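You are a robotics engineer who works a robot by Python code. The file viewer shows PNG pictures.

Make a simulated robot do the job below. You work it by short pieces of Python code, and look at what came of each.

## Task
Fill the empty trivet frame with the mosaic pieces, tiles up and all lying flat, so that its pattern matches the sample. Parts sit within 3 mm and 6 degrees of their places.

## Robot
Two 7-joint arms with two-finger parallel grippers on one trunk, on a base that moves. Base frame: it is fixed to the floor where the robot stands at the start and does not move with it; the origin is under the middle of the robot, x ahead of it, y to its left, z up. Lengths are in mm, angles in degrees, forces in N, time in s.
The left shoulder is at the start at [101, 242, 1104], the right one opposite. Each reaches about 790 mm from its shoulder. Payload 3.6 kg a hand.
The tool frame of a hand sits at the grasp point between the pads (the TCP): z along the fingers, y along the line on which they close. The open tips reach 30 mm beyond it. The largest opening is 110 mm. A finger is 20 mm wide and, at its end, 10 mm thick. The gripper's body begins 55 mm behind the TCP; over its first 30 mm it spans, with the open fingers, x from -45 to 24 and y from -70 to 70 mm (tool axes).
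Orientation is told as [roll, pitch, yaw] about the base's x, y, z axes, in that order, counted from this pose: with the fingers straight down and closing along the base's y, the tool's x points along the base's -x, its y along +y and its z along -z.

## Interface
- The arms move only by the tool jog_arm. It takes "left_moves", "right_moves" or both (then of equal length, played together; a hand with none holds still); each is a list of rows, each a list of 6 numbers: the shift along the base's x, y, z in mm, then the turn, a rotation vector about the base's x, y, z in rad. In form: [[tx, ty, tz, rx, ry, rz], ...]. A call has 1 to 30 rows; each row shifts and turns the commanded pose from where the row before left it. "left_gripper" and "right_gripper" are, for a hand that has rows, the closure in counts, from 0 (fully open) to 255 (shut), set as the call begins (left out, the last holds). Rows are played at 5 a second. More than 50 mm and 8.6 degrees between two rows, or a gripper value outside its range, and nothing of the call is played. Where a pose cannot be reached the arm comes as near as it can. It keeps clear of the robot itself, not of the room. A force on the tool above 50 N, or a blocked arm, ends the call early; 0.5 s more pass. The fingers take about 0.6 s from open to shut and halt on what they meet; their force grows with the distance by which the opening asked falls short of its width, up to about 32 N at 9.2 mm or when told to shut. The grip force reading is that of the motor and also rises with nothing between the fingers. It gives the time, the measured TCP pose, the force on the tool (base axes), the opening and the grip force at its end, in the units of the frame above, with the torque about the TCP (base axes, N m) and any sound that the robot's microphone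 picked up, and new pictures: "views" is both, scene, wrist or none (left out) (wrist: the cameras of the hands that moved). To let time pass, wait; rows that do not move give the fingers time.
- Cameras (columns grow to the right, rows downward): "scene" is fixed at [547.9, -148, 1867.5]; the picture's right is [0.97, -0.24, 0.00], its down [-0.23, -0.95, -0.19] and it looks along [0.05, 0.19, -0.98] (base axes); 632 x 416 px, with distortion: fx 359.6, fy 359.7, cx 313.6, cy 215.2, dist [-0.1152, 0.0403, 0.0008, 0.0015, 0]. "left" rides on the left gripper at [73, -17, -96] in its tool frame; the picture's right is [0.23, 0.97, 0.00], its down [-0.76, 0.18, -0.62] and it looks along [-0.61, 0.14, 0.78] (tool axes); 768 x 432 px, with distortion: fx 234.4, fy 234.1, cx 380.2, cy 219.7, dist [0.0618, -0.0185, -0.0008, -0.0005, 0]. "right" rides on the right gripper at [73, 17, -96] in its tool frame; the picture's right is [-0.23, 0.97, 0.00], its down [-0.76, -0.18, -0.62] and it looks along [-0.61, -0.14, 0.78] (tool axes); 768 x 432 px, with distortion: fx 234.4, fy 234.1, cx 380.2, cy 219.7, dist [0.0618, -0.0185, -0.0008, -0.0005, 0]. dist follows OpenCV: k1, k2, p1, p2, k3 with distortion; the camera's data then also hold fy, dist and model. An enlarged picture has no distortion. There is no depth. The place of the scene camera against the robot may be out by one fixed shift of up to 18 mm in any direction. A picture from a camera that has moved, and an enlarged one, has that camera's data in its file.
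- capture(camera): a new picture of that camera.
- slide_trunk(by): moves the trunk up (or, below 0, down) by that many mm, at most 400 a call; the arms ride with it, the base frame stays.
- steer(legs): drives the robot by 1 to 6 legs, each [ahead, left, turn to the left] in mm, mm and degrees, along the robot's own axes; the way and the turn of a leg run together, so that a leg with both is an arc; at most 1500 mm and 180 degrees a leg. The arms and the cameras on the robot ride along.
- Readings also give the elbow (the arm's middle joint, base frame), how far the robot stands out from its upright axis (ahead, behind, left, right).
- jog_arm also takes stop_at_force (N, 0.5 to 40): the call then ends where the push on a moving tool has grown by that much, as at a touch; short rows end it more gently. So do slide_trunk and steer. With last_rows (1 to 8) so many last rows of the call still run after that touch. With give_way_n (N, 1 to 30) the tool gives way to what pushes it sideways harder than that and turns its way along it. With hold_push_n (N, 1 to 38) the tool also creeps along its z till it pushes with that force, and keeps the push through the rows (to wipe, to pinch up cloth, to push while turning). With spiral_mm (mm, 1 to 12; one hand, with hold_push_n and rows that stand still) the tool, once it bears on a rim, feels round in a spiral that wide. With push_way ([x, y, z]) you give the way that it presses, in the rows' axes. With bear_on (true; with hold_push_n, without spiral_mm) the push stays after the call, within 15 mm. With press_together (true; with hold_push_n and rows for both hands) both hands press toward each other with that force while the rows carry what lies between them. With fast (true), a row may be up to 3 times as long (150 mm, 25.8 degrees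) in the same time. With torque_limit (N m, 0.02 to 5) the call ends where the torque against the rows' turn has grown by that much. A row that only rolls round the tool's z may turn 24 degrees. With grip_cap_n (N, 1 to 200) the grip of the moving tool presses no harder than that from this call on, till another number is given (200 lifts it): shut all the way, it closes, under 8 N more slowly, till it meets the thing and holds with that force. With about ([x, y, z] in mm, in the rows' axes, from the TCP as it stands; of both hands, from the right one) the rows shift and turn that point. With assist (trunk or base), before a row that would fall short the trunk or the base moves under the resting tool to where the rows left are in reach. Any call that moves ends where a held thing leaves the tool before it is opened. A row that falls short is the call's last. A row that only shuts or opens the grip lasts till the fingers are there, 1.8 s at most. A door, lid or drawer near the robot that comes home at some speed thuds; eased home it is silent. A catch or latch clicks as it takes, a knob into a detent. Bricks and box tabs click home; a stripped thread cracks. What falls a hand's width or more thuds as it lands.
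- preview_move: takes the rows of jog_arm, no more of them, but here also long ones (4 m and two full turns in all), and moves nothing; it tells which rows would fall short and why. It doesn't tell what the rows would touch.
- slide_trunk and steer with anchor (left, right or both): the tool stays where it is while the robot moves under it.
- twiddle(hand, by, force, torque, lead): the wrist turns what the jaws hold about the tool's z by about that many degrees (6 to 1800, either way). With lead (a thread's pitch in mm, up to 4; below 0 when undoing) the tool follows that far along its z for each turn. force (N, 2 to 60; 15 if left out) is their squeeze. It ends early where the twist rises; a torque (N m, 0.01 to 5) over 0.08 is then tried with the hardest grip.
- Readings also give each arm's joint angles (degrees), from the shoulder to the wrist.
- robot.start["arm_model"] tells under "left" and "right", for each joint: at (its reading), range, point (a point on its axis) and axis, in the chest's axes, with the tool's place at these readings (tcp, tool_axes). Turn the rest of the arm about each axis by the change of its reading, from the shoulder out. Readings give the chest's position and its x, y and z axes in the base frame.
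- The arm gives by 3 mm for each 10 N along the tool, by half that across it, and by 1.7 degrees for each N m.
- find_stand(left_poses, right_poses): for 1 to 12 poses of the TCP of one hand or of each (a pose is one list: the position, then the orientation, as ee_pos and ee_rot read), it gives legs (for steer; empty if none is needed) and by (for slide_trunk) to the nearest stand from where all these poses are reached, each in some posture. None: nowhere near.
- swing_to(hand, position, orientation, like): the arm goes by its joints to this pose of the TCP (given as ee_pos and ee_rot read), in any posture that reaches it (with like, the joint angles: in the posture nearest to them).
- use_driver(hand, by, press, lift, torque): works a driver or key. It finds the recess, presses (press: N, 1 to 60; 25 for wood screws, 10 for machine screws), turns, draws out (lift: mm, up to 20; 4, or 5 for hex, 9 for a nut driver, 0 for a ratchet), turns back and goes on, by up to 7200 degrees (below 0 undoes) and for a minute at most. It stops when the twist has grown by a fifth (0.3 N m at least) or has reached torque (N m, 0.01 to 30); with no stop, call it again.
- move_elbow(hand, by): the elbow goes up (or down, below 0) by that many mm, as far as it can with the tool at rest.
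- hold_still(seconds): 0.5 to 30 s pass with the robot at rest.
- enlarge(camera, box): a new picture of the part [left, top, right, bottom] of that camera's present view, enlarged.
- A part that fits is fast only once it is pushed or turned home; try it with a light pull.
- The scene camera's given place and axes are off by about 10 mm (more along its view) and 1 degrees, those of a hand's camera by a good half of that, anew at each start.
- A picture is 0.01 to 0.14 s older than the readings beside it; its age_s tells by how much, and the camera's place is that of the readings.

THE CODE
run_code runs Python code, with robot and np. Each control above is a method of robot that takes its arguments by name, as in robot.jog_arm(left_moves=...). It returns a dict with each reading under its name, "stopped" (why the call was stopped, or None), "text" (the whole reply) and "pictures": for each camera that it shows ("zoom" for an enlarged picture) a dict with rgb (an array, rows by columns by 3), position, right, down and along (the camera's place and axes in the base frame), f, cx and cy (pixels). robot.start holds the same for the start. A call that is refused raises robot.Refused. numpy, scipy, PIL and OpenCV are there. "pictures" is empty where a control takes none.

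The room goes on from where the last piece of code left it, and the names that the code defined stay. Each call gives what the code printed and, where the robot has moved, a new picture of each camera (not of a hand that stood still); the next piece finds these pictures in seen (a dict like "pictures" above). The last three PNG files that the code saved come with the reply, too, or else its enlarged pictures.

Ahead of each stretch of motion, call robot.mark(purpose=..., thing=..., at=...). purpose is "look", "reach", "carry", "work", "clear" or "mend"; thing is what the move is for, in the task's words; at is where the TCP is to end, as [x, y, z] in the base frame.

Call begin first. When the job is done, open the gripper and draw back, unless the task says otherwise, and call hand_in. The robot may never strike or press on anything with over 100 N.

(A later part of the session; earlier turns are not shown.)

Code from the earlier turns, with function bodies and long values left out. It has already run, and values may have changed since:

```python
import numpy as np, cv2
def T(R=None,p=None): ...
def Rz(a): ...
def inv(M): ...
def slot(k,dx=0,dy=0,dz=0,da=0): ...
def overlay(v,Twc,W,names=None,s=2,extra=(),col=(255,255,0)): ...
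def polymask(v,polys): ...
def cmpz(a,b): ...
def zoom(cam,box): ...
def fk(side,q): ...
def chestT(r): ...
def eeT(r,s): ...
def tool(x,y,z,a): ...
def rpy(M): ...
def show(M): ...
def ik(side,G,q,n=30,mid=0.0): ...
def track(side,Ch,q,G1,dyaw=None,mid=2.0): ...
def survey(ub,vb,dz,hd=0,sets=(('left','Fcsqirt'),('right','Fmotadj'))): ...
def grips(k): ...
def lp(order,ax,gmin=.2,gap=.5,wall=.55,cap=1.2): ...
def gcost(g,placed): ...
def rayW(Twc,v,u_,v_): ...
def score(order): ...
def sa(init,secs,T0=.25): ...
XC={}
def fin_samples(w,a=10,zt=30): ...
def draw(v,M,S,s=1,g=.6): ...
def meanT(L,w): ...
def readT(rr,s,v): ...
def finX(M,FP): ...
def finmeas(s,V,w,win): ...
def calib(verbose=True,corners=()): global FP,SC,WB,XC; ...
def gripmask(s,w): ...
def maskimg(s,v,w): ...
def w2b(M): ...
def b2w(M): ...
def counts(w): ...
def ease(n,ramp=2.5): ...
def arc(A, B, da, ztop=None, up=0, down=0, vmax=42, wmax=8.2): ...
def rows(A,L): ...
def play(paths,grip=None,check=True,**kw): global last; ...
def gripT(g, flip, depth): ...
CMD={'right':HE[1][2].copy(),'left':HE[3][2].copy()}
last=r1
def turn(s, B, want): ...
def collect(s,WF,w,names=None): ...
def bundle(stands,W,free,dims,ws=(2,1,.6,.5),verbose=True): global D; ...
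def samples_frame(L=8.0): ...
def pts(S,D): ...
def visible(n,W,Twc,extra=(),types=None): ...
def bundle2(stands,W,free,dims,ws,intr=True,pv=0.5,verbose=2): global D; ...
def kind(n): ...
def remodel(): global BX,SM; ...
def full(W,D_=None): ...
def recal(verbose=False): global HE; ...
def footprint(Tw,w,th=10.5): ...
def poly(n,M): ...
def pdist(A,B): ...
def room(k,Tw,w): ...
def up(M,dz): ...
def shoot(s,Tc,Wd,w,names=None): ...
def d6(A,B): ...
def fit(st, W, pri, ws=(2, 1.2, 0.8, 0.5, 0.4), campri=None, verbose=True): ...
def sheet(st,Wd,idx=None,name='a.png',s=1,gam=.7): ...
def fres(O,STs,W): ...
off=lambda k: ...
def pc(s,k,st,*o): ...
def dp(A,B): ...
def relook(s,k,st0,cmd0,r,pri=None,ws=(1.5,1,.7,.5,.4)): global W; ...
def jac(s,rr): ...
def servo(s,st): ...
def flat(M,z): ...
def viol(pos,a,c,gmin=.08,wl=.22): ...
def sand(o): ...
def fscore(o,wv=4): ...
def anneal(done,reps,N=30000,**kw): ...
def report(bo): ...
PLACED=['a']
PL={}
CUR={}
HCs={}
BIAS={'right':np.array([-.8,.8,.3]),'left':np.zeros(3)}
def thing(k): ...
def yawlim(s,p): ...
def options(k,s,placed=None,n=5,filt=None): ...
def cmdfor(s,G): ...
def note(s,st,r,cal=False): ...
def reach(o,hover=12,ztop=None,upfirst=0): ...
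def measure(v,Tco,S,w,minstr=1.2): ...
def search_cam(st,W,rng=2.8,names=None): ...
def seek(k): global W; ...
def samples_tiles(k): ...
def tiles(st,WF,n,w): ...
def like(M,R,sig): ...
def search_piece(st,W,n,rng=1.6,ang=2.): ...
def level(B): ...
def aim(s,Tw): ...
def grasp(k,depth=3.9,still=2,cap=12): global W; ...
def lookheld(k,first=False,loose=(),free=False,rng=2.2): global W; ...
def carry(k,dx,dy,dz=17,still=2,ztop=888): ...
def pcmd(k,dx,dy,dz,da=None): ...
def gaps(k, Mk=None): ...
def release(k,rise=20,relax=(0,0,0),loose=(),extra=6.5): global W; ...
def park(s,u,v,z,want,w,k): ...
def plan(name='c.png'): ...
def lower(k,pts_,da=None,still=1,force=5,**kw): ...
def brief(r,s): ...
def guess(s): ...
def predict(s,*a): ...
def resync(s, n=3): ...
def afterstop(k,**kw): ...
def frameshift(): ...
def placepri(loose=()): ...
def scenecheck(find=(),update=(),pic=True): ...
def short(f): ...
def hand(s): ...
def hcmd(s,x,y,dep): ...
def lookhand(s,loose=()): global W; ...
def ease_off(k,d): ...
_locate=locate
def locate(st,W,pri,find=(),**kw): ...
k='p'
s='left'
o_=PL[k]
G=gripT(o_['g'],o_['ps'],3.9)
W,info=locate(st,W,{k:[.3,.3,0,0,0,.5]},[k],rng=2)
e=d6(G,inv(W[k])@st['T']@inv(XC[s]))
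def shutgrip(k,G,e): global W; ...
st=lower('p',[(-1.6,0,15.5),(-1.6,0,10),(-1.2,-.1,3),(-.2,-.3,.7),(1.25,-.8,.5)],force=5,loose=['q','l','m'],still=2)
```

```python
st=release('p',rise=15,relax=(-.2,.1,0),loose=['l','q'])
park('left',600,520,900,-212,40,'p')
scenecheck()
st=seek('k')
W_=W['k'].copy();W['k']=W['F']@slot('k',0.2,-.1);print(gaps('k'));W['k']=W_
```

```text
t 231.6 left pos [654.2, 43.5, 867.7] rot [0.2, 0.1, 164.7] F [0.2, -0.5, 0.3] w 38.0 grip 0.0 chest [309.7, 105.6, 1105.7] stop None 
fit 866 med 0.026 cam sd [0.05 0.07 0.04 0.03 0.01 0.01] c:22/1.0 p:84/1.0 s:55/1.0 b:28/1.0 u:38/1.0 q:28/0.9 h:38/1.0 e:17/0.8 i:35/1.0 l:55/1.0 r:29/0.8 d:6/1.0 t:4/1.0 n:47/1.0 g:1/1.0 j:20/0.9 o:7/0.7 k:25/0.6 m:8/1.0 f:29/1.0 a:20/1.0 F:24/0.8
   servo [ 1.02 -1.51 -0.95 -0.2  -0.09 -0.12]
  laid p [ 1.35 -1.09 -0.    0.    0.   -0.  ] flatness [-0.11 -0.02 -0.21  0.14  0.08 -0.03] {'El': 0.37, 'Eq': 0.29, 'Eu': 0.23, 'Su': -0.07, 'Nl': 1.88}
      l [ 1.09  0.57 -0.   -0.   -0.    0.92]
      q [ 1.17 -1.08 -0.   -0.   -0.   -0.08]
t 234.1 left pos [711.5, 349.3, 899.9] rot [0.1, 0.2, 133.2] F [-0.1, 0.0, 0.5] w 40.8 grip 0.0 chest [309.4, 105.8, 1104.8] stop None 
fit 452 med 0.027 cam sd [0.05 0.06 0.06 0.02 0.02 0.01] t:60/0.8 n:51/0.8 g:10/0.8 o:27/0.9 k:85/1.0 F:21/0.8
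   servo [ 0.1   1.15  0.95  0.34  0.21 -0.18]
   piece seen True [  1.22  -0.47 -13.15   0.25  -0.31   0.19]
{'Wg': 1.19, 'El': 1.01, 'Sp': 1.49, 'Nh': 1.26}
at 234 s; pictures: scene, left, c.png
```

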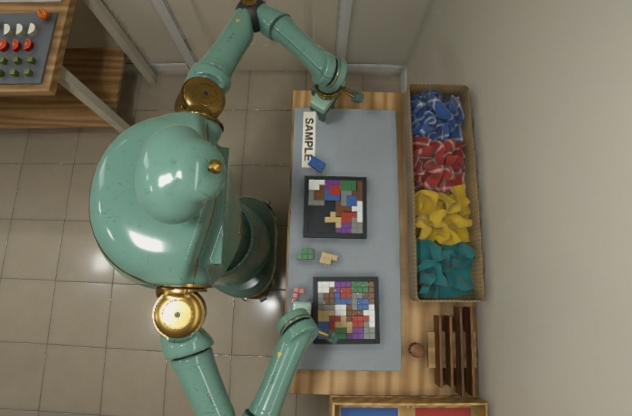

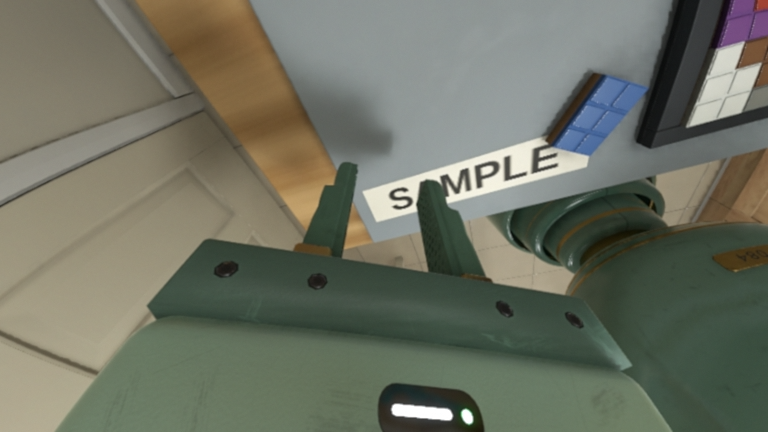

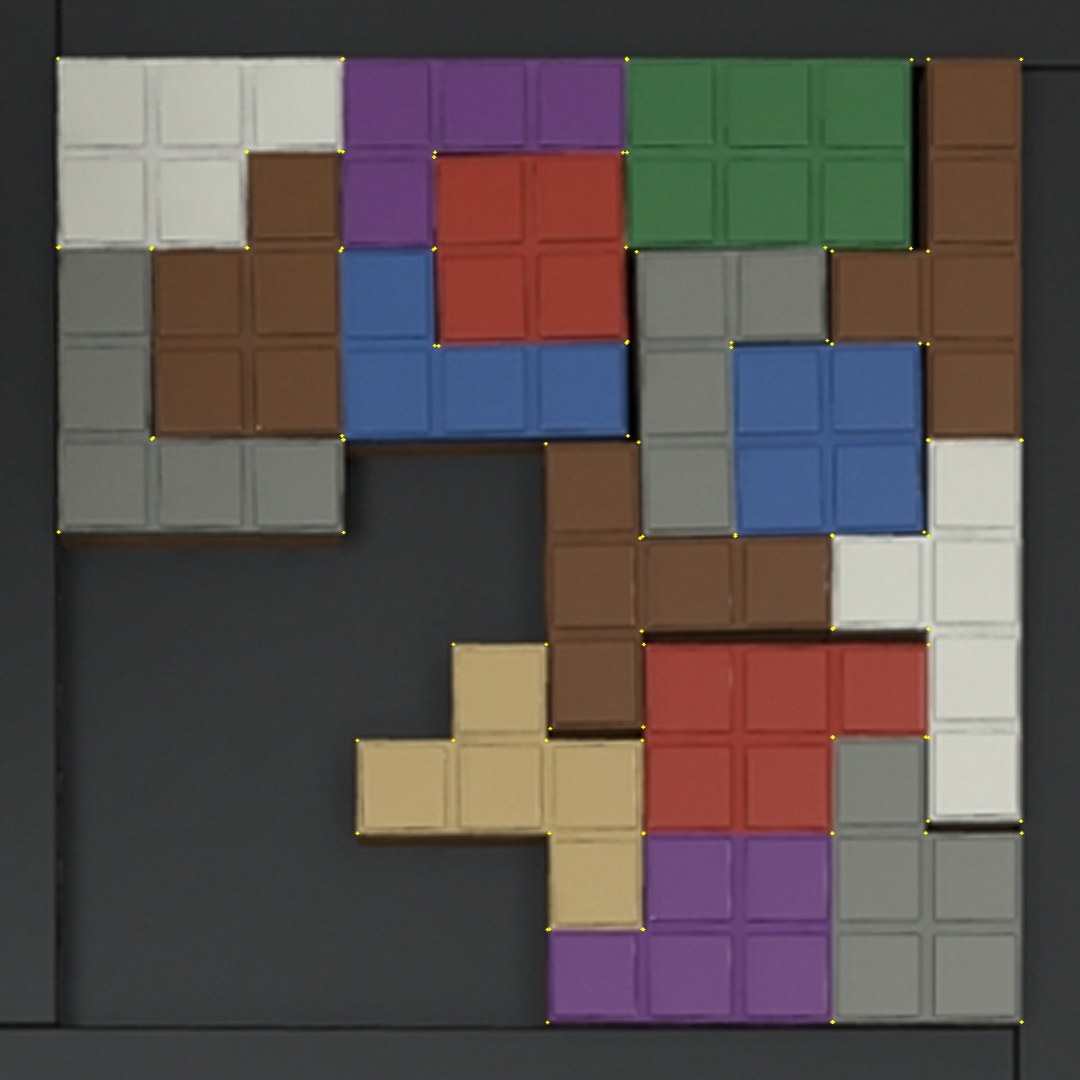

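```python
BIAS['right']=np.array([-.7,1.0,.2])
grasp('k',depth=2.6,still=1); st=carry('k',.1,-.2,dz=17,still=1); print(gaps('k')); sheet(st,W,[0,1],'a.png')
```

```text
t 235.2 right pos [497.6, -222.7, 848.1] rot [-0.2, -0.5, 160.9] F [-0.6, -0.1, 0.3] w 39.9 grip 0.1 chest [309.3, 105.8, 1104.8] stop None 
fit 422 med 0.028 cam sd [0.05 0.06 0.06 0.02 0.02 0.01] t:60/0.7 n:44/0.6 o:26/1.0 k:82/1.0 F:14/0.8
   servo [-0.28  1.53  0.02  0.3   0.25  0.14]
   grasp error [-0.47 -0.24  0.93  0.2  -0.34 -0.34]
t 236.7 right pos [496.6, -223.2, 849.3] rot [-0.3, -0.2, 160.9] F [-0.6, -0.3, -0.1] w 30.7 grip 9.7 chest [309.3, 105.9, 1104.9] stop None 
fit 401 med 0.031 cam sd [0.05 0.06 0.06 0.02 0.02 0.01] t:60/0.7 n:44/0.6 o:30/1.0 k:65/1.0 F:12/0.8
   servo [-0.86  0.99 -0.43  0.27  0.12  0.17]
   held [-0.39  0.19  3.05  0.22 -0.2  -0.2 ] [0.04 0.5  0.   0.   0.   0.19]
t 240.4 right pos [656.1, 76.8, 869.9] rot [-0.2, -0.1, 165.3] F [0.3, -0.6, -0.3] w 30.7 grip 9.6 chest [309.5, 106.2, 1105.1] stop None 
fit 684 med 0.02 cam sd [0.05 0.09 0.04 0.03 0.02 0.01] c:27/0.9 p:36/1.0 s:60/1.0 b:26/0.9 u:24/1.0 q:29/0.9 h:38/1.0 e:10/0.7 i:39/1.0 l:56/1.0 r:12/1.0 d:23/1.0 t:38/1.0 n:45/1.0 g:37/1.0 j:28/1.0 o:57/0.8 m:8/1.0 f:35/0.9 a:6/1.0 F:38/1.0
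   servo [-1.24  2.22 -0.08  0.26  0.06 -0.12]
   k at [-0.68  0.85 16.72  0.02 -0.08 -0.11] slip [ 0.01 -0.   -0.   -0.   -0.01 -0.02] 65 1.0
{'Wg': 0.36, 'El': 1.86, 'Sp': 2.41, 'Nh': 0.29}
at 240 s; pictures: scene, right, a.png
```

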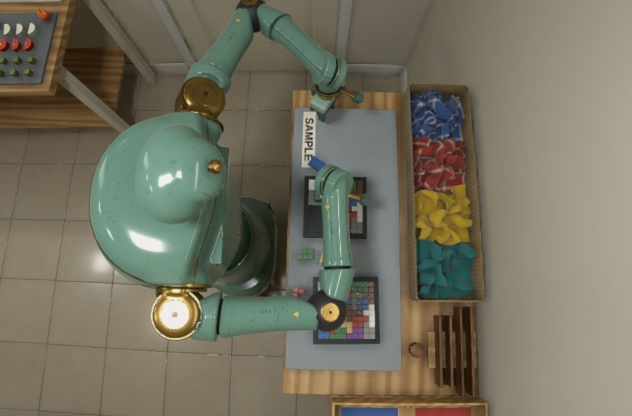

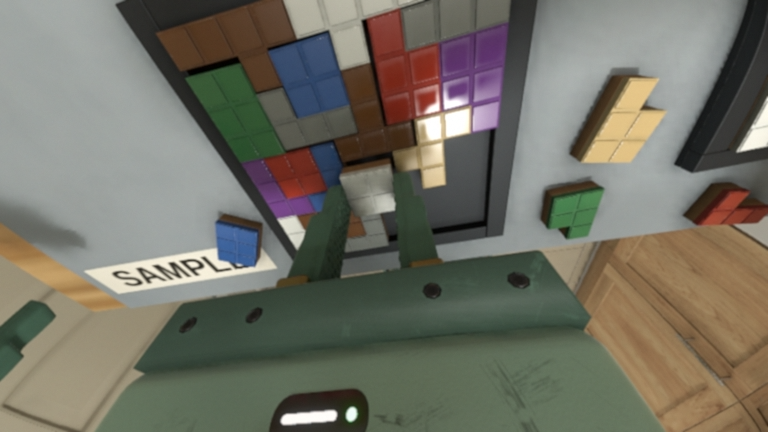

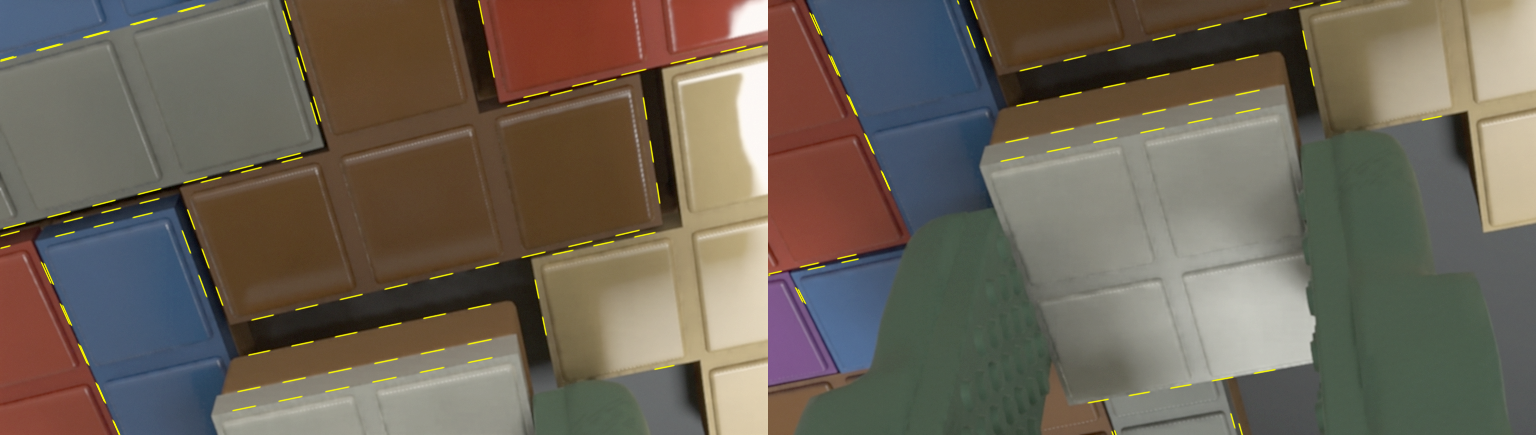

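```python
st=lower('k',[(0,0,14.8),(0,0,9),(.2,.4,6),(.5,.9,4.7)],force=5)
```

```text
t 241.5 right pos [656.8, 77.1, 859.5] rot [-0.2, -0.2, 165.3] F [-0.2, 0.5, -1.0] w 30.7 grip 9.7 chest [309.4, 106.1, 1105.1] stop None 
fit 657 med 0.019 cam sd [0.06 0.1  0.04 0.04 0.02 0.01] c:22/0.9 p:32/1.0 s:57/1.0 b:22/1.0 u:29/1.0 q:33/0.9 h:33/1.0 e:14/0.9 i:44/1.0 l:65/1.0 r:13/1.0 d:23/1.0 t:35/1.0 n:49/1.0 g:50/1.0 j:27/1.0 o:42/0.9 m:8/1.0 f:25/1.0 a:4/1.0 F:27/1.0
   servo [-0.97  1.94  0.05  0.24  0.18 -0.11]
   k at [ 0.75  0.66  4.86 -0.04  0.04 -0.11] slip [ 0.01 -0.   -0.   -0.   -0.01 -0.09] 48 1.0
   miss [ 0.25 -0.24  0.16] {'Wg': 1.8, 'El': 0.47, 'Sp': 2.23, 'Nh': 0.49}
at 242 s; pictures: scene, right, a.png
```

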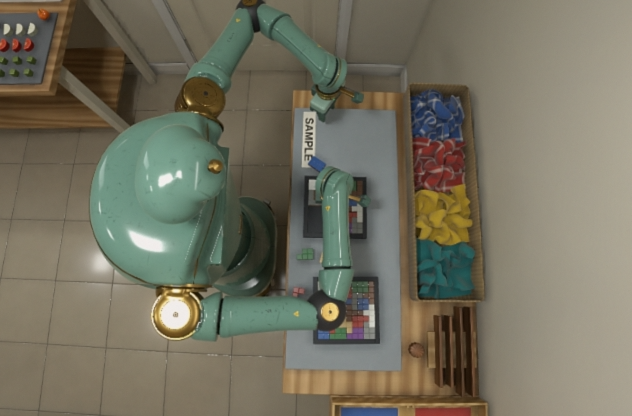

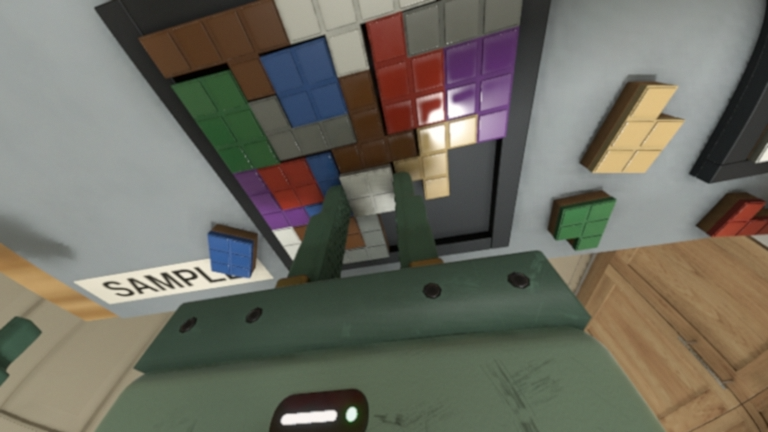

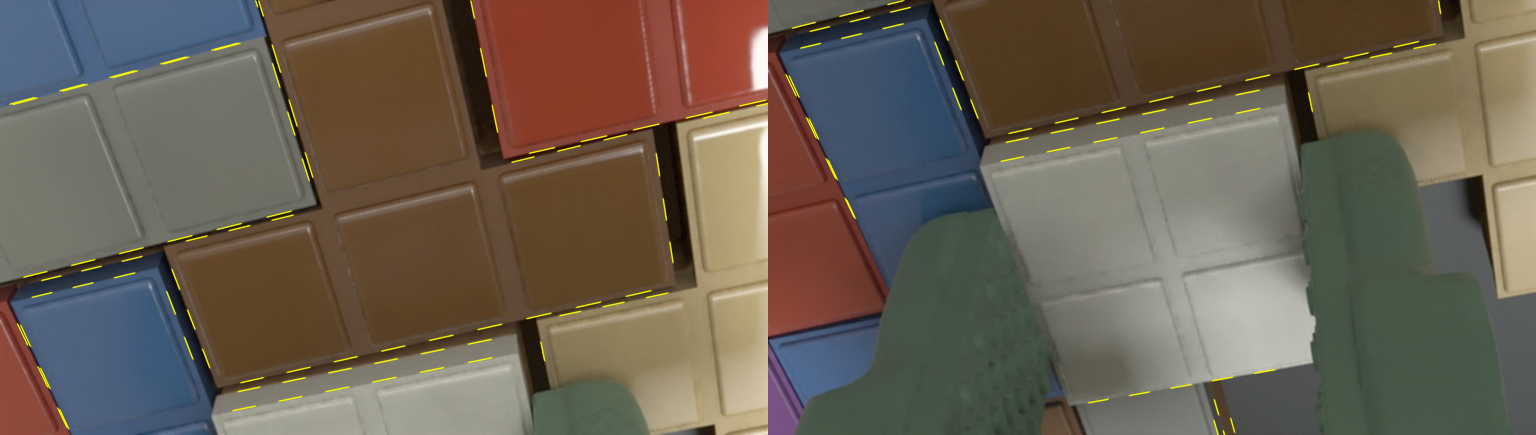

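```python
st=release('k',rise=15,loose=['p'])
sheet(st,W,[0,1],'b.png')
o=options('o','right',n=4)
```

```text
t 243.2 right pos [657.7, 75.8, 873.5] rot [-0.2, -0.3, 165.3] F [0.6, 0.5, -0.5] w 39.0 grip 0.0 chest [309.4, 105.9, 1105.1] stop None 
fit 813 med 0.021 cam sd [0.06 0.08 0.04 0.03 0.02 0.01] c:23/0.9 p:35/1.0 s:43/1.0 b:25/0.9 u:30/1.0 q:32/1.0 h:54/1.0 e:20/0.8 i:44/1.0 l:60/0.9 r:13/1.0 d:26/1.0 t:41/1.0 n:41/1.0 g:87/1.0 j:29/1.0 o:55/0.8 k:49/1.0 m:9/1.0 f:34/0.9 a:2/1.0 F:44/1.0
   servo [-0.73  0.63 -1.12  0.26  0.22 -0.11]
  laid k [ 0.93  0.3  -0.    0.    0.   -0.11] flatness [ 0.02 -0.02  0.05 -0.01  0.04  0.01] {'Wg': 1.98, 'El': 0.28, 'Sp': 1.88, 'Nh': 0.82}
      p [ 1.34 -1.11 -0.    0.    0.    0.01]
o right limits [-292.   52.] [-285.   59.]
  0 cost 0.54 ax 1 c [-8. -4.] w 48 ov 14 drop False sym 0 pick -189 place -180 room (38.0, 'S')
  1 cost 0.88 ax 0 c [ -4. -24.] w 16 ov 14 drop False sym 0 pick -99 place -90 room (31.0, 'S')
  2 cost 0.94 ax 1 c [-8. -4.] w 48 ov 14 drop False sym 0 pick -9 place 0 room (38.0, 'S')
  3 cost 1.68 ax 1 c [-6. -4.] w 48 ov 16 drop True sym 0 pick -189 place -180 room (36.0, 'S')
at 243 s; pictures: scene, right, b.png
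```

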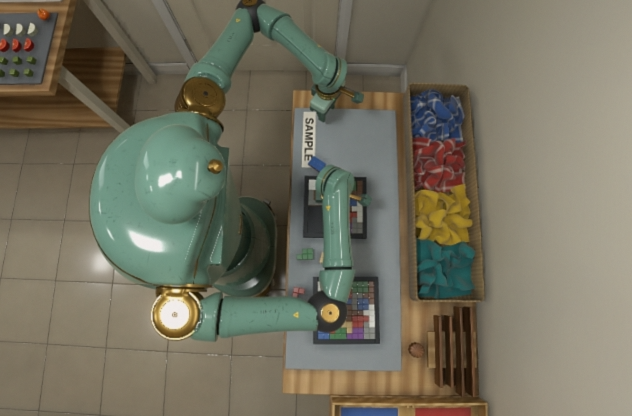

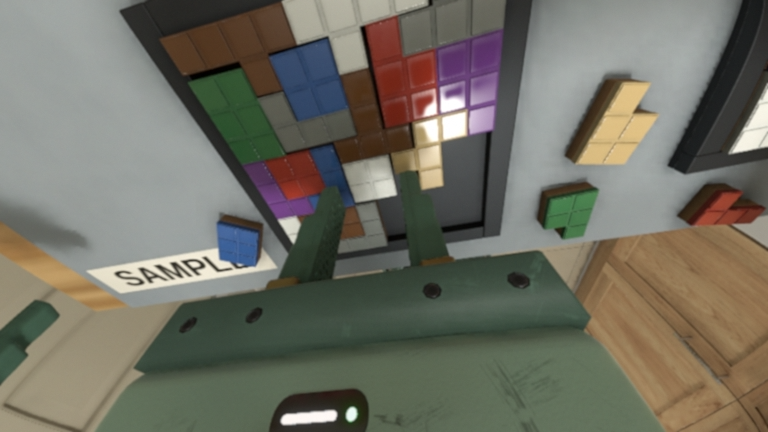

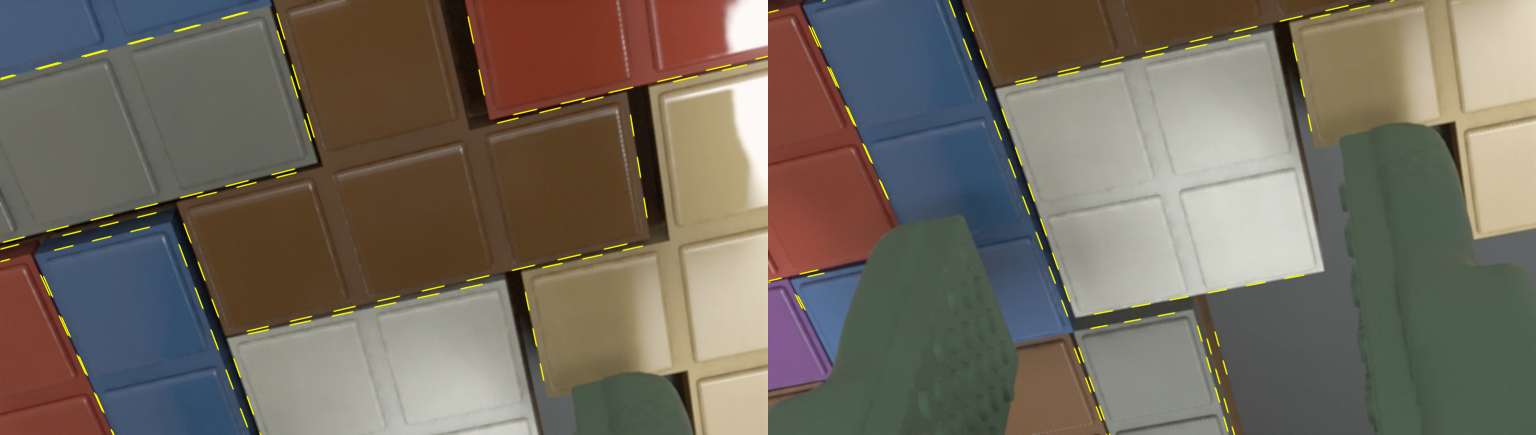

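```python
reach(o[0]); grasp('o',depth=3.2,still=1); st=carry('o',-.7,-.4,dz=17,still=0); print(gaps('o')); sheet(st,W,[0,1],'a.png')
```

```text
Traceback (most recent call last):
  File "code107", line 1, in <module>
    reach(o[0]); grasp('o',depth=3.2,still=1); st=carry('o',-.7,-.4,dz=17,still=0); print(gaps('o')); sheet(st,W,[0,1],'a.png')
    ~~~~~^^^^^^
RuntimeError: right hand would fall short: row 8, 9 (row 8: joint 4 at its end (1 is at the shoulder); short by 8.0 mm and 0.0 degrees; the last pose is in reach with the trunk moved by 50.0 mm; with assist the robot looks for a place from which the rows are in reach)
at 243 s; pictures: scene
```

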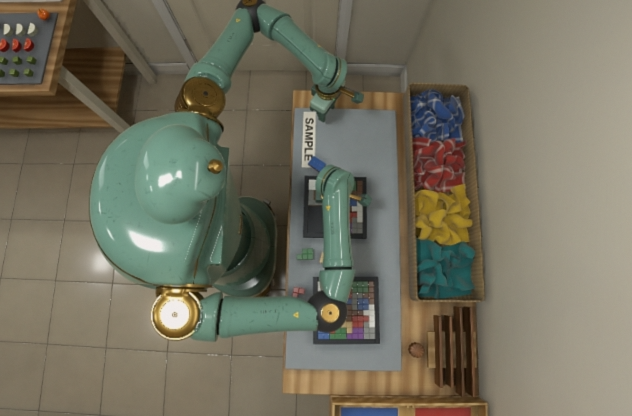

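```python
s='right'
def pv(opt,h):
    G=W[opt['k']]@gripT(opt['g'],opt['ps'],-h);B=cmdfor(s,G);L=arc(CMD[s],B,turn(s,B,opt['pk']))
    print(opt['k'],h,B[:3,3],robot.preview_move(right_moves=rows(CMD[s],L))['text'][:400])
for i in (0,1):
    for h in (12,-3.5): pv(o[i],h)
ot=options('t','right',placed=PLACED+['o'],n=1);pv(ot[0],12);pv(ot[0],30)
print({k_:v for k_,v in last.items() if 'joint' in k_ or 'trunk' in k_ or 'chest' in k_})
print(last['text'])
```

```text
o 12 [ 493.92 -152.61  863.32] right hand would fall short: row 9 (row 9: joint 4 at its end (1 is at the shoulder); short by 17.0 mm and 1.0 degrees; the last pose is in reach with the trunk moved by 50.0 mm; with assist the robot looks for a place from which the rows are in reach)
o -3.5 [ 493.92 -152.61  847.78] right hand would fall short: row 9 (row 9: joint 4 at its end (1 is at the shoulder); short by 12.0 mm and 0.0 degrees; the last pose is in reach with the trunk moved by 50.0 mm; with assist the robot looks for a place from which the rows are in reach)
o 12 [ 489.26 -172.51  863.32] right hand would fall short: row 11, 12 (row 11: joint 4 at its end (1 is at the shoulder); short by 12.0 mm and 3.0 degrees; the last pose is in reach with the trunk moved by 50.0 mm; with assist the robot looks for a place from which the rows are in reach)
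o -3.5 [ 489.26 -172.51  847.78] right hand would fall short: row 11, 12 (row 11: joint 4 at its end (1 is at the shoulder); short by 6.0 mm and 2.0 degrees; the last pose is in reach with the trunk moved by 50.0 mm; with assist the robot looks for a place from which the rows are in reach)
t right limits [-281.   63.] [-288.   56.]
  0 cost 1.03 ax 1 c [-0.2  1.6] w 32 ov 20 drop True sym 0 pick -177 place -180 room (18.3, 'F')
t 12 [555.27 -45.96 863.32] every row is in reach
t 30 [555.27 -45.96 881.36] every row is in reach
{'left_joint angles': [71.9, 74.4, -56.9, 126.3, 125.6, -119.3, -122.4], 'right_joint angles': [95.0, 3.4, -88.3, 96.2, -134.5, 112.2, 56.0], "right joints allow a turn about the tool's z of": [130.0, -240.0], 'trunk travel left (down, up)': [-219.0, 544.0], 'chest position': [309.4, 105.9, 1105.1], 'chest axes': [[0.9417, -0.2453, -0.2302], [0.2521, 0.9677, -0.0001], [0.2228, -0.0579, 0.9731]]}
t: 243.2
left_ee_pos: [711.4, 348.9, 900.0]
left_ee_rot: [0.2, 0.2, 133.2]
left_ft_force: [0.1, 0.1, 0.0]
left_moment: [-0.02, -0.02, 0.0]
left_gripper_width: 40.8
left_finger_force: 0.1
left_joint angles: [71.9, 74.4, -56.9, 126.3, 125.6, -119.3, -122.4]
left_elbow: [560.0, 594.3, 1060.2]
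right_ee_pos: [657.7, 75.8, 873.5]
right_ee_rot: [-0.2, -0.3, 165.3]
right_ft_force: [0.6, 0.5, -0.5]
right_moment: [-0.01, 0.03, 0.01]
right_gripper_width: 39.0
right_finger_force: 0.0
right_joint angles: [95.0, 3.4, -88.3, 96.2, -134.5, 112.2, 56.0]
right_elbow: [568.0, -199.9, 1054.5]
right joints allow a turn about the tool's z of: [130.0, -240.0]
trunk travel left (down, up): [-219.0, 544.0]
robot x, y, heading: [227.4, 128.8, -14.5]
stands out: [529.0, 299.0, 607.0, 302.0]
chest position: [309.4, 105.9, 1105.1]
chest axes: [[0.9417, -0.2453, -0.2302], [0.2521, 0.9677, -0.0001], [0.2228, -0.0579, 0.9731]]
at 243 s; pictures: scene
```

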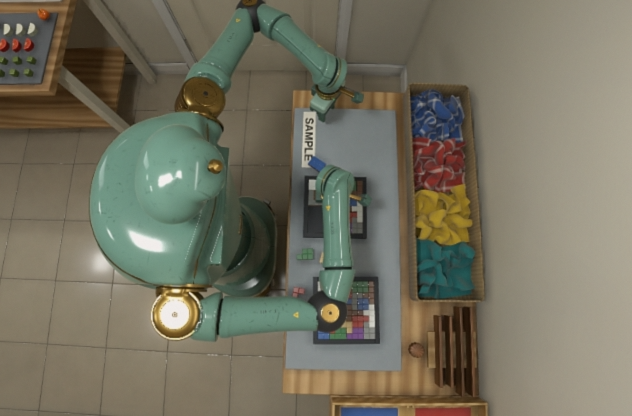

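```python
old={s:(np.array(last[s+'_ee_pos']),np.array(last[s+'_ee_rot'])) for s in ('left','right')}
robot.mark(purpose='reach',thing=thing('o'),at=[493.9,-152.6,848.5])
last=robot.slide_trunk(by=80);print(last['text'])
for s in old:
    d=np.array(last[s+'_ee_pos'])-old[s][0];print(s,d,np.array(last[s+'_ee_rot'])-old[s][1])
    CMD[s]=T(CMD[s][:3,:3],CMD[s][:3,3]+d)
s='right';pv(o[0],12);pv(o[0],40)
```

```text
t: 244.8
left_ee_pos: [711.7, 350.9, 979.7]
left_ee_rot: [0.3, 0.0, 133.2]
left_ft_force: [0.2, 0.5, -0.1]
left_moment: [0.0, 0.04, 0.01]
left_gripper_width: 40.8
left_finger_force: 0.1
left_joint angles: [66.9, 69.5, -55.4, 120.0, 125.8, -123.1, -122.8]
left_elbow: [550.0, 586.0, 1126.7]
right_ee_pos: [658.2, 75.9, 951.2]
right_ee_rot: [0.0, -0.4, 165.5]
right_ft_force: [-0.6, 0.1, 0.1]
right_moment: [0.04, 0.02, 0.0]
right_gripper_width: 39.0
right_finger_force: 0.0
right_joint angles: [98.9, 2.3, -97.5, 89.8, -119.7, 99.2, 56.9]
right_elbow: [545.8, -191.3, 1178.9]
trunk travel left (down, up): [-299.0, 464.0]
robot x, y, heading: [227.4, 128.8, -14.5]
stands out: [530.0, 299.0, 599.0, 300.0]
chest position: [282.4, 113.3, 1184.5]
chest axes: [[0.9567, -0.2493, -0.1504], [0.2521, 0.9677, -0.0003], [0.1456, -0.0376, 0.9886]]
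left [ 0.3  2.  79.7] [ 0.1 -0.2  0. ]
right [ 0.5  0.1 77.7] [ 0.2 -0.1  0.2]
o 12 [ 493.92 -152.61  863.32] every row is in reach
o 40 [ 493.92 -152.61  891.38] every row is in reach
at 245 s; pictures: scene, right, left
```

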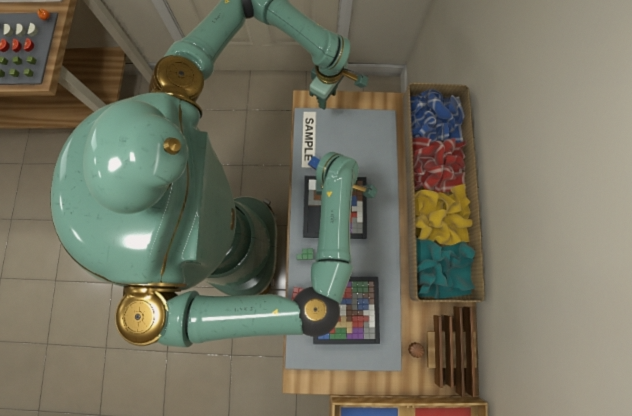

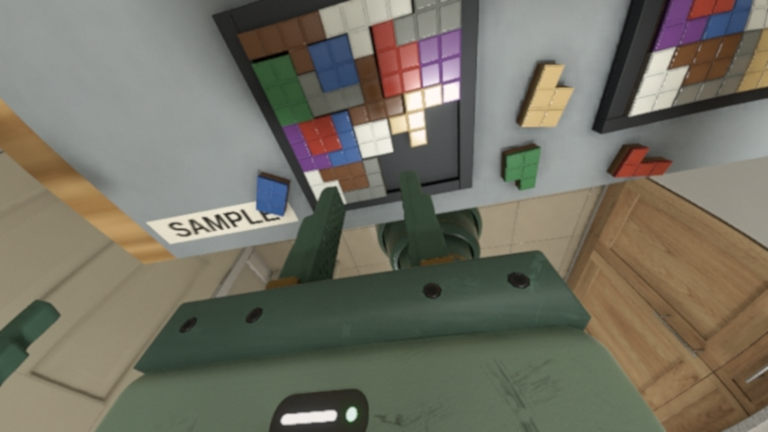

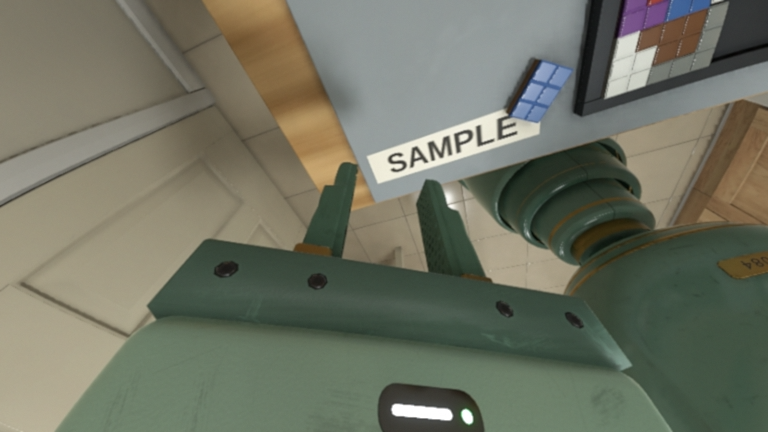

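```python
reach(o[0],hover=13); sheet(CUR['right'][0],W,[0,1],'a.png')
```

```text
t 247.2 right pos [492.8, -152.8, 866.5] rot [-0.4, -0.3, 155.3] F [-0.3, -0.2, 0.9] w 55.9 grip 0.0 chest [281.8, 112.6, 1186.1] stop None 
fit 352 med 0.032 cam sd [0.07 0.11 0.11 0.04 0.02 0.02] p:11/0.9 e:10/0.1 t:42/0.8 n:47/0.8 g:36/0.9 o:120/1.0 a:10/0.8 F:26/0.7
   servo [-1.64  1.48  2.36  0.46  0.08 -0.22]
   piece seen True [ -0.93  -0.07 -15.16   0.39  -0.27   0.23]
at 247 s; pictures: scene, right, a.png
```

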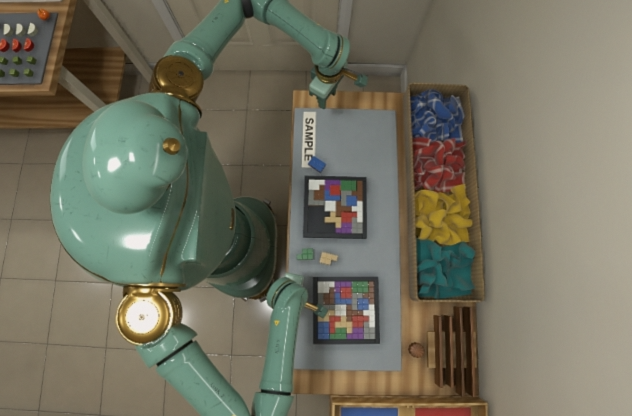

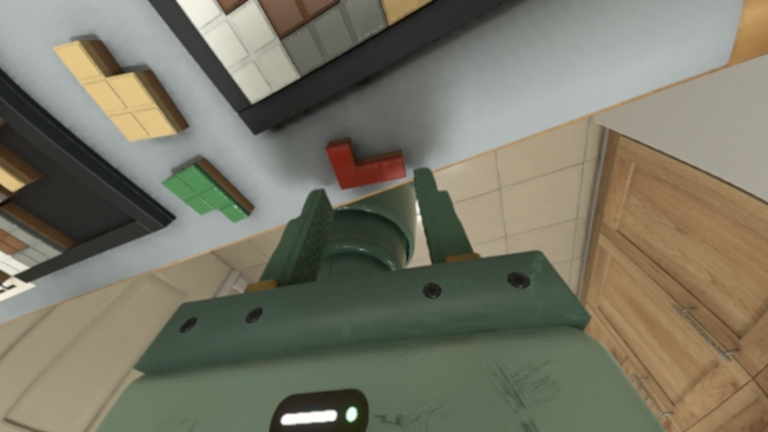

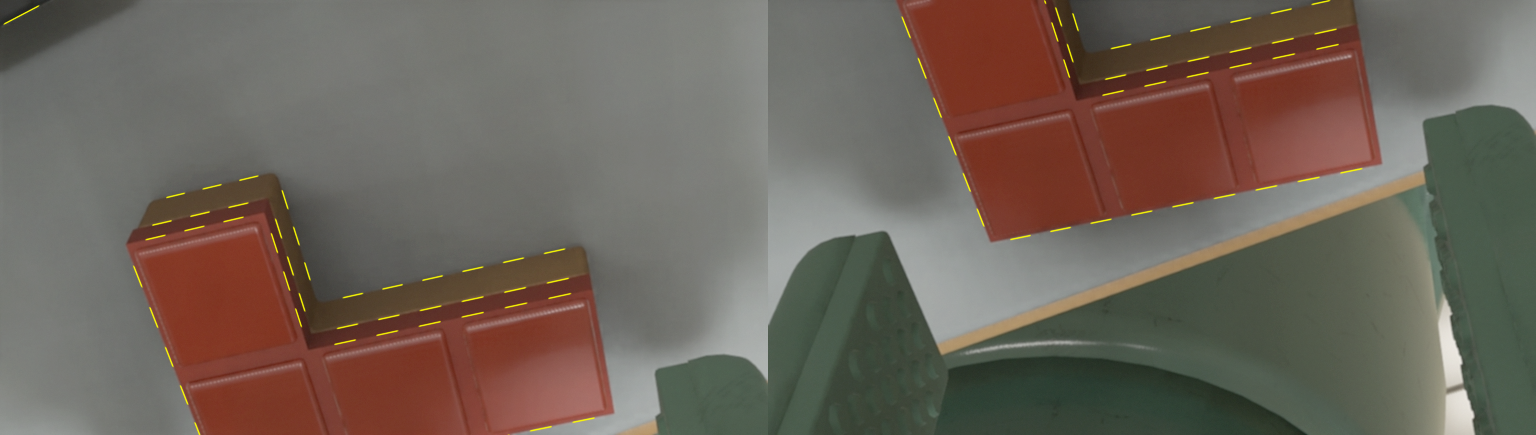

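```python
BIAS['right']=np.array([-1.5,1.4,2.2]);CMD['left'][:3,3]+=np.array([-.3,-2.,.3])
grasp('o',depth=3.0,still=1); st=carry('o',-.7,-.4,dz=17,still=0); print(gaps('o')); sheet(st,W,[0,1],'a.png')
```

```text
t 248.1 right pos [493.1, -152.4, 849.8] rot [-0.4, -0.5, 155.8] F [0.6, -0.7, 0.2] w 55.9 grip 0.1 chest [281.8, 112.6, 1186.1] stop None 
fit 343 med 0.031 cam sd [0.07 0.09 0.09 0.04 0.02 0.02] p:1/1.0 e:1/1.0 t:41/0.8 n:44/0.8 g:25/0.9 o:149/1.0 a:2/1.0 F:26/0.7
   servo [-0.8   1.52  2.54  0.43  0.18  0.07]
   grasp error [ 0.79 -0.36 -0.18  0.32 -0.34 -0.33]
t 249.4 right pos [493.1, -152.1, 849.9] rot [-0.3, -0.1, 155.8] F [0.11, -0.2, -0.02] w 47.5 grip 9.6 chest [281.8, 112.7, 1186.1] stop None 
fit 332 med 0.032 cam sd [0.06 0.09 0.09 0.03 0.02 0.02] p:2/1.0 e:1/1.0 t:42/0.8 n:44/0.8 g:27/1.0 o:133/1.0 a:2/1.0 F:26/0.7
   servo [-0.51  1.75  2.75  0.33 -0.17  0.07]
   held [ 1.16  0.21  2.62  0.37  0.02 -0.18] [0.05 0.05 0.   0.   0.   0.08]
t 252.1 right pos [619.0, 44.1, 870.9] rot [-0.3, 0.1, 165.4] F [-0.8, -0.1, -0.5] w 47.5 grip 8.8 chest [281.1, 112.8, 1186.6] stop None 
fit 698 med 0.019 cam sd [0.06 0.08 0.04 0.03 0.01 0.01] c:28/1.0 p:82/0.9 s:56/1.0 b:27/0.9 u:17/1.0 q:17/1.0 h:33/0.9 e:22/0.9 i:29/1.0 l:51/0.9 d:26/1.0 t:56/0.9 n:42/0.8 g:14/1.0 j:12/1.0 k:30/1.0 m:4/1.0 f:28/1.0 a:27/1.0 F:39/1.0
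   servo [-1.56  2.3   2.31  0.2  -0.06  0.01]
   o at [-1.    0.34 17.1  -0.16  0.01  0.01] slip [ 0.01 -0.   -0.   -0.   -0.01 -0.03] 133 0.92
{'Ep': 2.83, 'Sp': 1.93, 'Nk': 0.44}
at 252 s; pictures: scene, right, a.png
```

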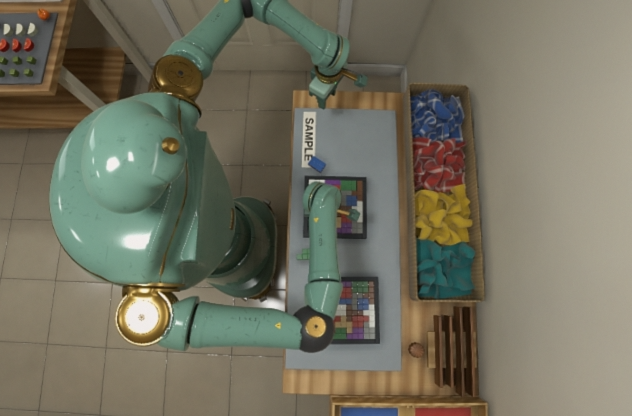

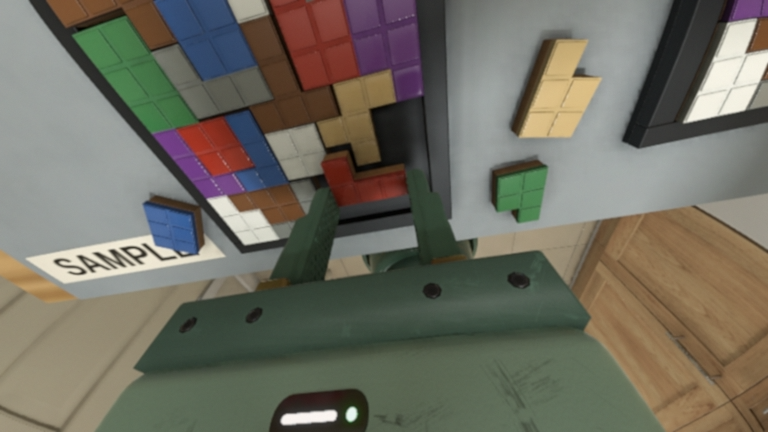

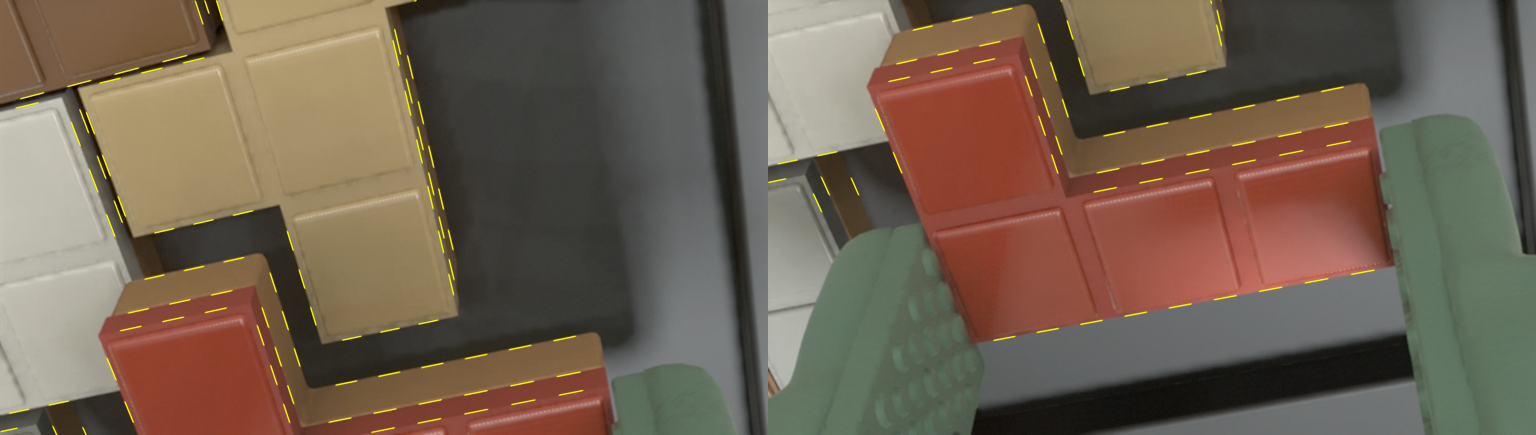

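```python
W['k']=W['F']@slot('k',.9,.7)
st=lower('o',[(-.8,-.3,14.8),(-.8,-.3,9),(-.7,0,2.5),(-.6,1.25,.2)],force=5,loose=['k'])
```

```text
t 253.4 right pos [621.1, 45.1, 854.1] rot [-0.2, 0.0, 165.3] F [-1.2, -0.5, 0.7] w 47.5 grip 9.3 chest [281.2, 112.8, 1186.6] stop None 
fit 652 med 0.018 cam sd [0.05 0.07 0.03 0.03 0.01 0.01] c:30/0.9 p:92/0.9 s:56/1.0 b:28/0.9 u:19/1.0 q:17/1.0 h:36/1.0 e:21/1.0 i:22/1.0 l:50/0.9 d:26/1.0 t:48/1.0 n:44/1.0 g:4/1.0 j:18/1.0 k:33/1.0 m:4/1.0 f:24/0.9 a:22/1.0 F:41/1.0
   servo [-0.77  2.21  1.99  0.19 -0.01 -0.  ]
   o at [ 0.16  1.34 -0.09 -0.18  0.05 -0.  ] slip [-0.02 -0.06 -0.   -0.   -0.01  0.01] 77 0.92
      k [ 0.93  0.49  0.    0.    0.   -0.33]
   miss [ 0.76  0.09 -0.29] {'Ep': 1.67, 'Sp': 2.92, 'Nk': -0.35}
at 253 s; pictures: scene, right, a.png
```

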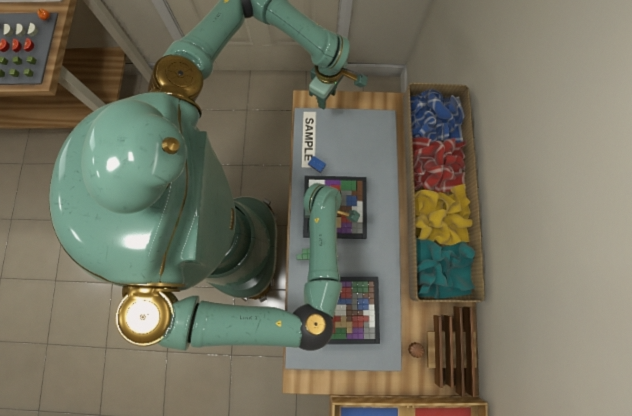

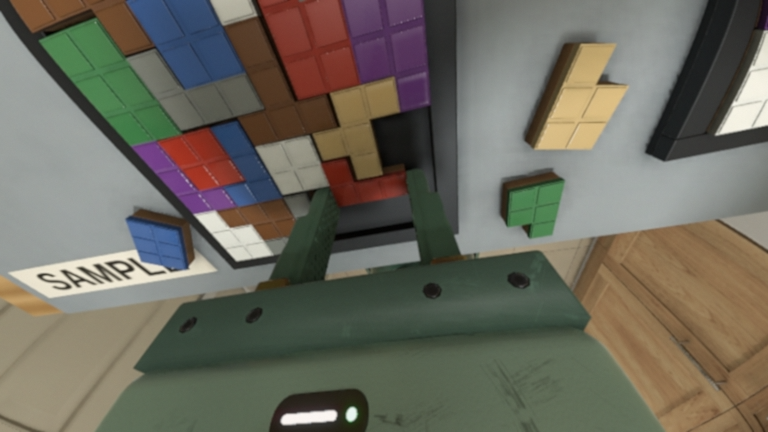

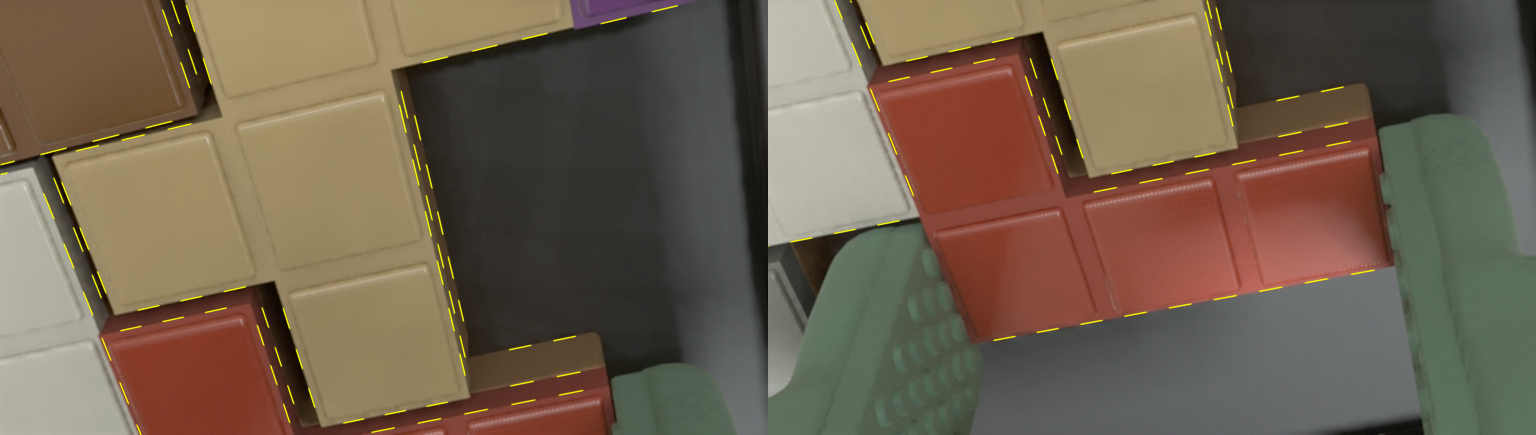

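```python
st=release('o',rise=15,relax=(-.4,0,.2),loose=['k','p'],extra=5.5)
o=options('t','right',n=3)
reach(o[0],ztop=882); grasp('t',depth=3.0,still=1); st=carry('t',.75,-3.0,dz=16.5,still=0); print(gaps('t')); sheet(st,W,[0,1],'a.png')
```

```text
t 255.1 right pos [619.5, 45.6, 869.8] rot [-0.3, 0.0, 165.4] F [0.3, 1.0, 0.7] w 53.0 grip 0.1 chest [281.1, 112.8, 1186.6] stop None 
fit 802 med 0.02 cam sd [0.06 0.07 0.04 0.03 0.01 0.01] c:27/1.0 p:84/0.9 s:58/1.0 b:27/0.9 u:17/1.0 q:17/1.0 h:33/1.0 e:21/0.8 i:28/1.0 l:52/0.9 d:26/1.0 t:56/1.0 n:45/0.8 g:10/0.1 j:12/1.0 o:96/0.9 k:44/1.0 m:4/1.0 f:27/1.0 a:21/1.0 F:41/1.0
   servo [-1.53  2.48  1.91  0.19 -0.03  0.03]
  laid o [ 0.22  1.19 -0.    0.    0.   -0.18] flatness [-0.04  0.06 -0.12  0.07 -0.13 -0.02] {'Ep': 1.53, 'Sp': 2.71, 'Nk': -0.13}
      k [ 0.9   0.49  0.    0.    0.   -0.37]
      p [ 1.31 -1.09 -0.    0.    0.    0.  ]
t right limits [-283.   61.] [-291.   53.]
  0 cost 1.03 ax 1 c [-0.2  1.6] w 32 ov 20 drop True sym 0 pick -177 place -180 room (18.3, 'F')
  1 cost 1.48 ax 1 c [-0.2  1.6] w 32 ov 20 drop True sym 0 pick 2 place 0 room (18.3, 'F')
  2 cost 2.40 ax 0 c [-3.2 -8.4] w 48 ov 16 drop True sym 0 pick -267 place -270 room (4.2, 'n')
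t 256.8 right pos [556.1, -44.7, 863.7] rot [0.0, -0.2, 167.9] F [0.6, 0.7, -0.2] w 40.0 grip 0.1 chest [281.2, 112.8, 1186.5] stop None 
fit 553 med 0.026 cam sd [0.05 0.06 0.04 0.03 0.01 0.01] p:43/0.9 s:25/0.6 b:9/0.4 u:8/1.0 q:9/1.0 h:23/1.0 e:25/0.4 i:3/1.0 l:17/1.0 t:85/1.0 n:25/1.0 g:60/0.6 o:42/1.0 k:24/1.0 f:10/1.0 a:30/0.7 F:31/0.7
   servo [-0.07  1.85  1.18  0.03  0.24 -0.28]
   piece seen True [  1.36  -0.8  -10.98  -0.02  -0.24   0.35]
t 257.7 right pos [554.3, -46.0, 850.1] rot [0.1, -0.3, 168.3] F [-0.4, -0.6, -0.1] w 40.0 grip 0.1 chest [281.2, 112.7, 1186.5] stop None 
fit 472 med 0.026 cam sd [0.05 0.06 0.04 0.03 0.01 0.01] p:44/0.9 s:7/0.6 b:2/0.5 u:10/1.0 q:8/1.0 h:13/1.0 e:27/0.5 l:7/1.0 t:85/1.0 n:25/1.0 g:57/0.6 o:42/0.9 k:24/1.0 a:21/0.8 F:29/0.7
   servo [-0.53  1.79  2.09  0.    0.29 -0.14]
   grasp error [-0.44  0.15 -0.91 -0.06 -0.28 -0.14]
t 259.4 right pos [554.4, -44.9, 847.9] rot [-0.1, 0.1, 168.3] F [0.6, 0.4, 0.7] w 31.0 grip 9.8 chest [281.1, 112.7, 1186.5] stop None 
fit 444 med 0.032 cam sd [0.05 0.06 0.04 0.03 0.01 0.01] p:44/0.9 s:5/0.6 b:1/1.0 u:10/1.0 q:8/1.0 h:12/1.0 e:19/0.4 l:7/1.0 t:71/1.0 n:25/1.0 g:57/0.6 o:38/0.9 k:24/1.0 a:21/0.8 F:28/0.7
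   servo [-0.91  1.53  1.64  0.08 -0.08 -0.13]
   held [-1.21  0.01  3.45  0.09  0.07 -0.05] [0.03 0.06 0.   0.   0.   0.12]
t 261.8 right pos [636.5, 12.6, 869.8] rot [-0.2, -0.1, 165.2] F [-0.1, 0.1, -0.6] w 31.0 grip 9.7 chest [281.2, 112.8, 1186.5] stop None 
fit 742 med 0.022 cam sd [0.05 0.06 0.03 0.02 0.01 0.01] c:30/0.9 p:38/1.0 s:56/1.0 b:28/0.9 u:20/1.0 q:31/0.9 h:33/1.0 e:23/0.7 i:25/1.0 l:35/0.9 r:16/1.0 d:27/1.0 n:63/0.9 g:10/0.2 j:21/1.0 o:13/1.0 k:21/1.0 m:22/1.0 f:26/0.9 a:26/1.0 F:46/1.0
   servo [-0.63  2.41  1.8   0.22  0.04 -0.08]
   t at [ 1.22 -1.73 16.1   0.11  0.16 -0.08] slip [ 0.02  0.06 -0.01 -0.   -0.01 -0.02] 68 0.9
{'Wo': 1.55, 'Ep': 0.57, 'Eu': 0.36, 'S#': -1.23, 'Np': 1.15, 'No': 3.37}
at 262 s; pictures: scene, right, a.png
```

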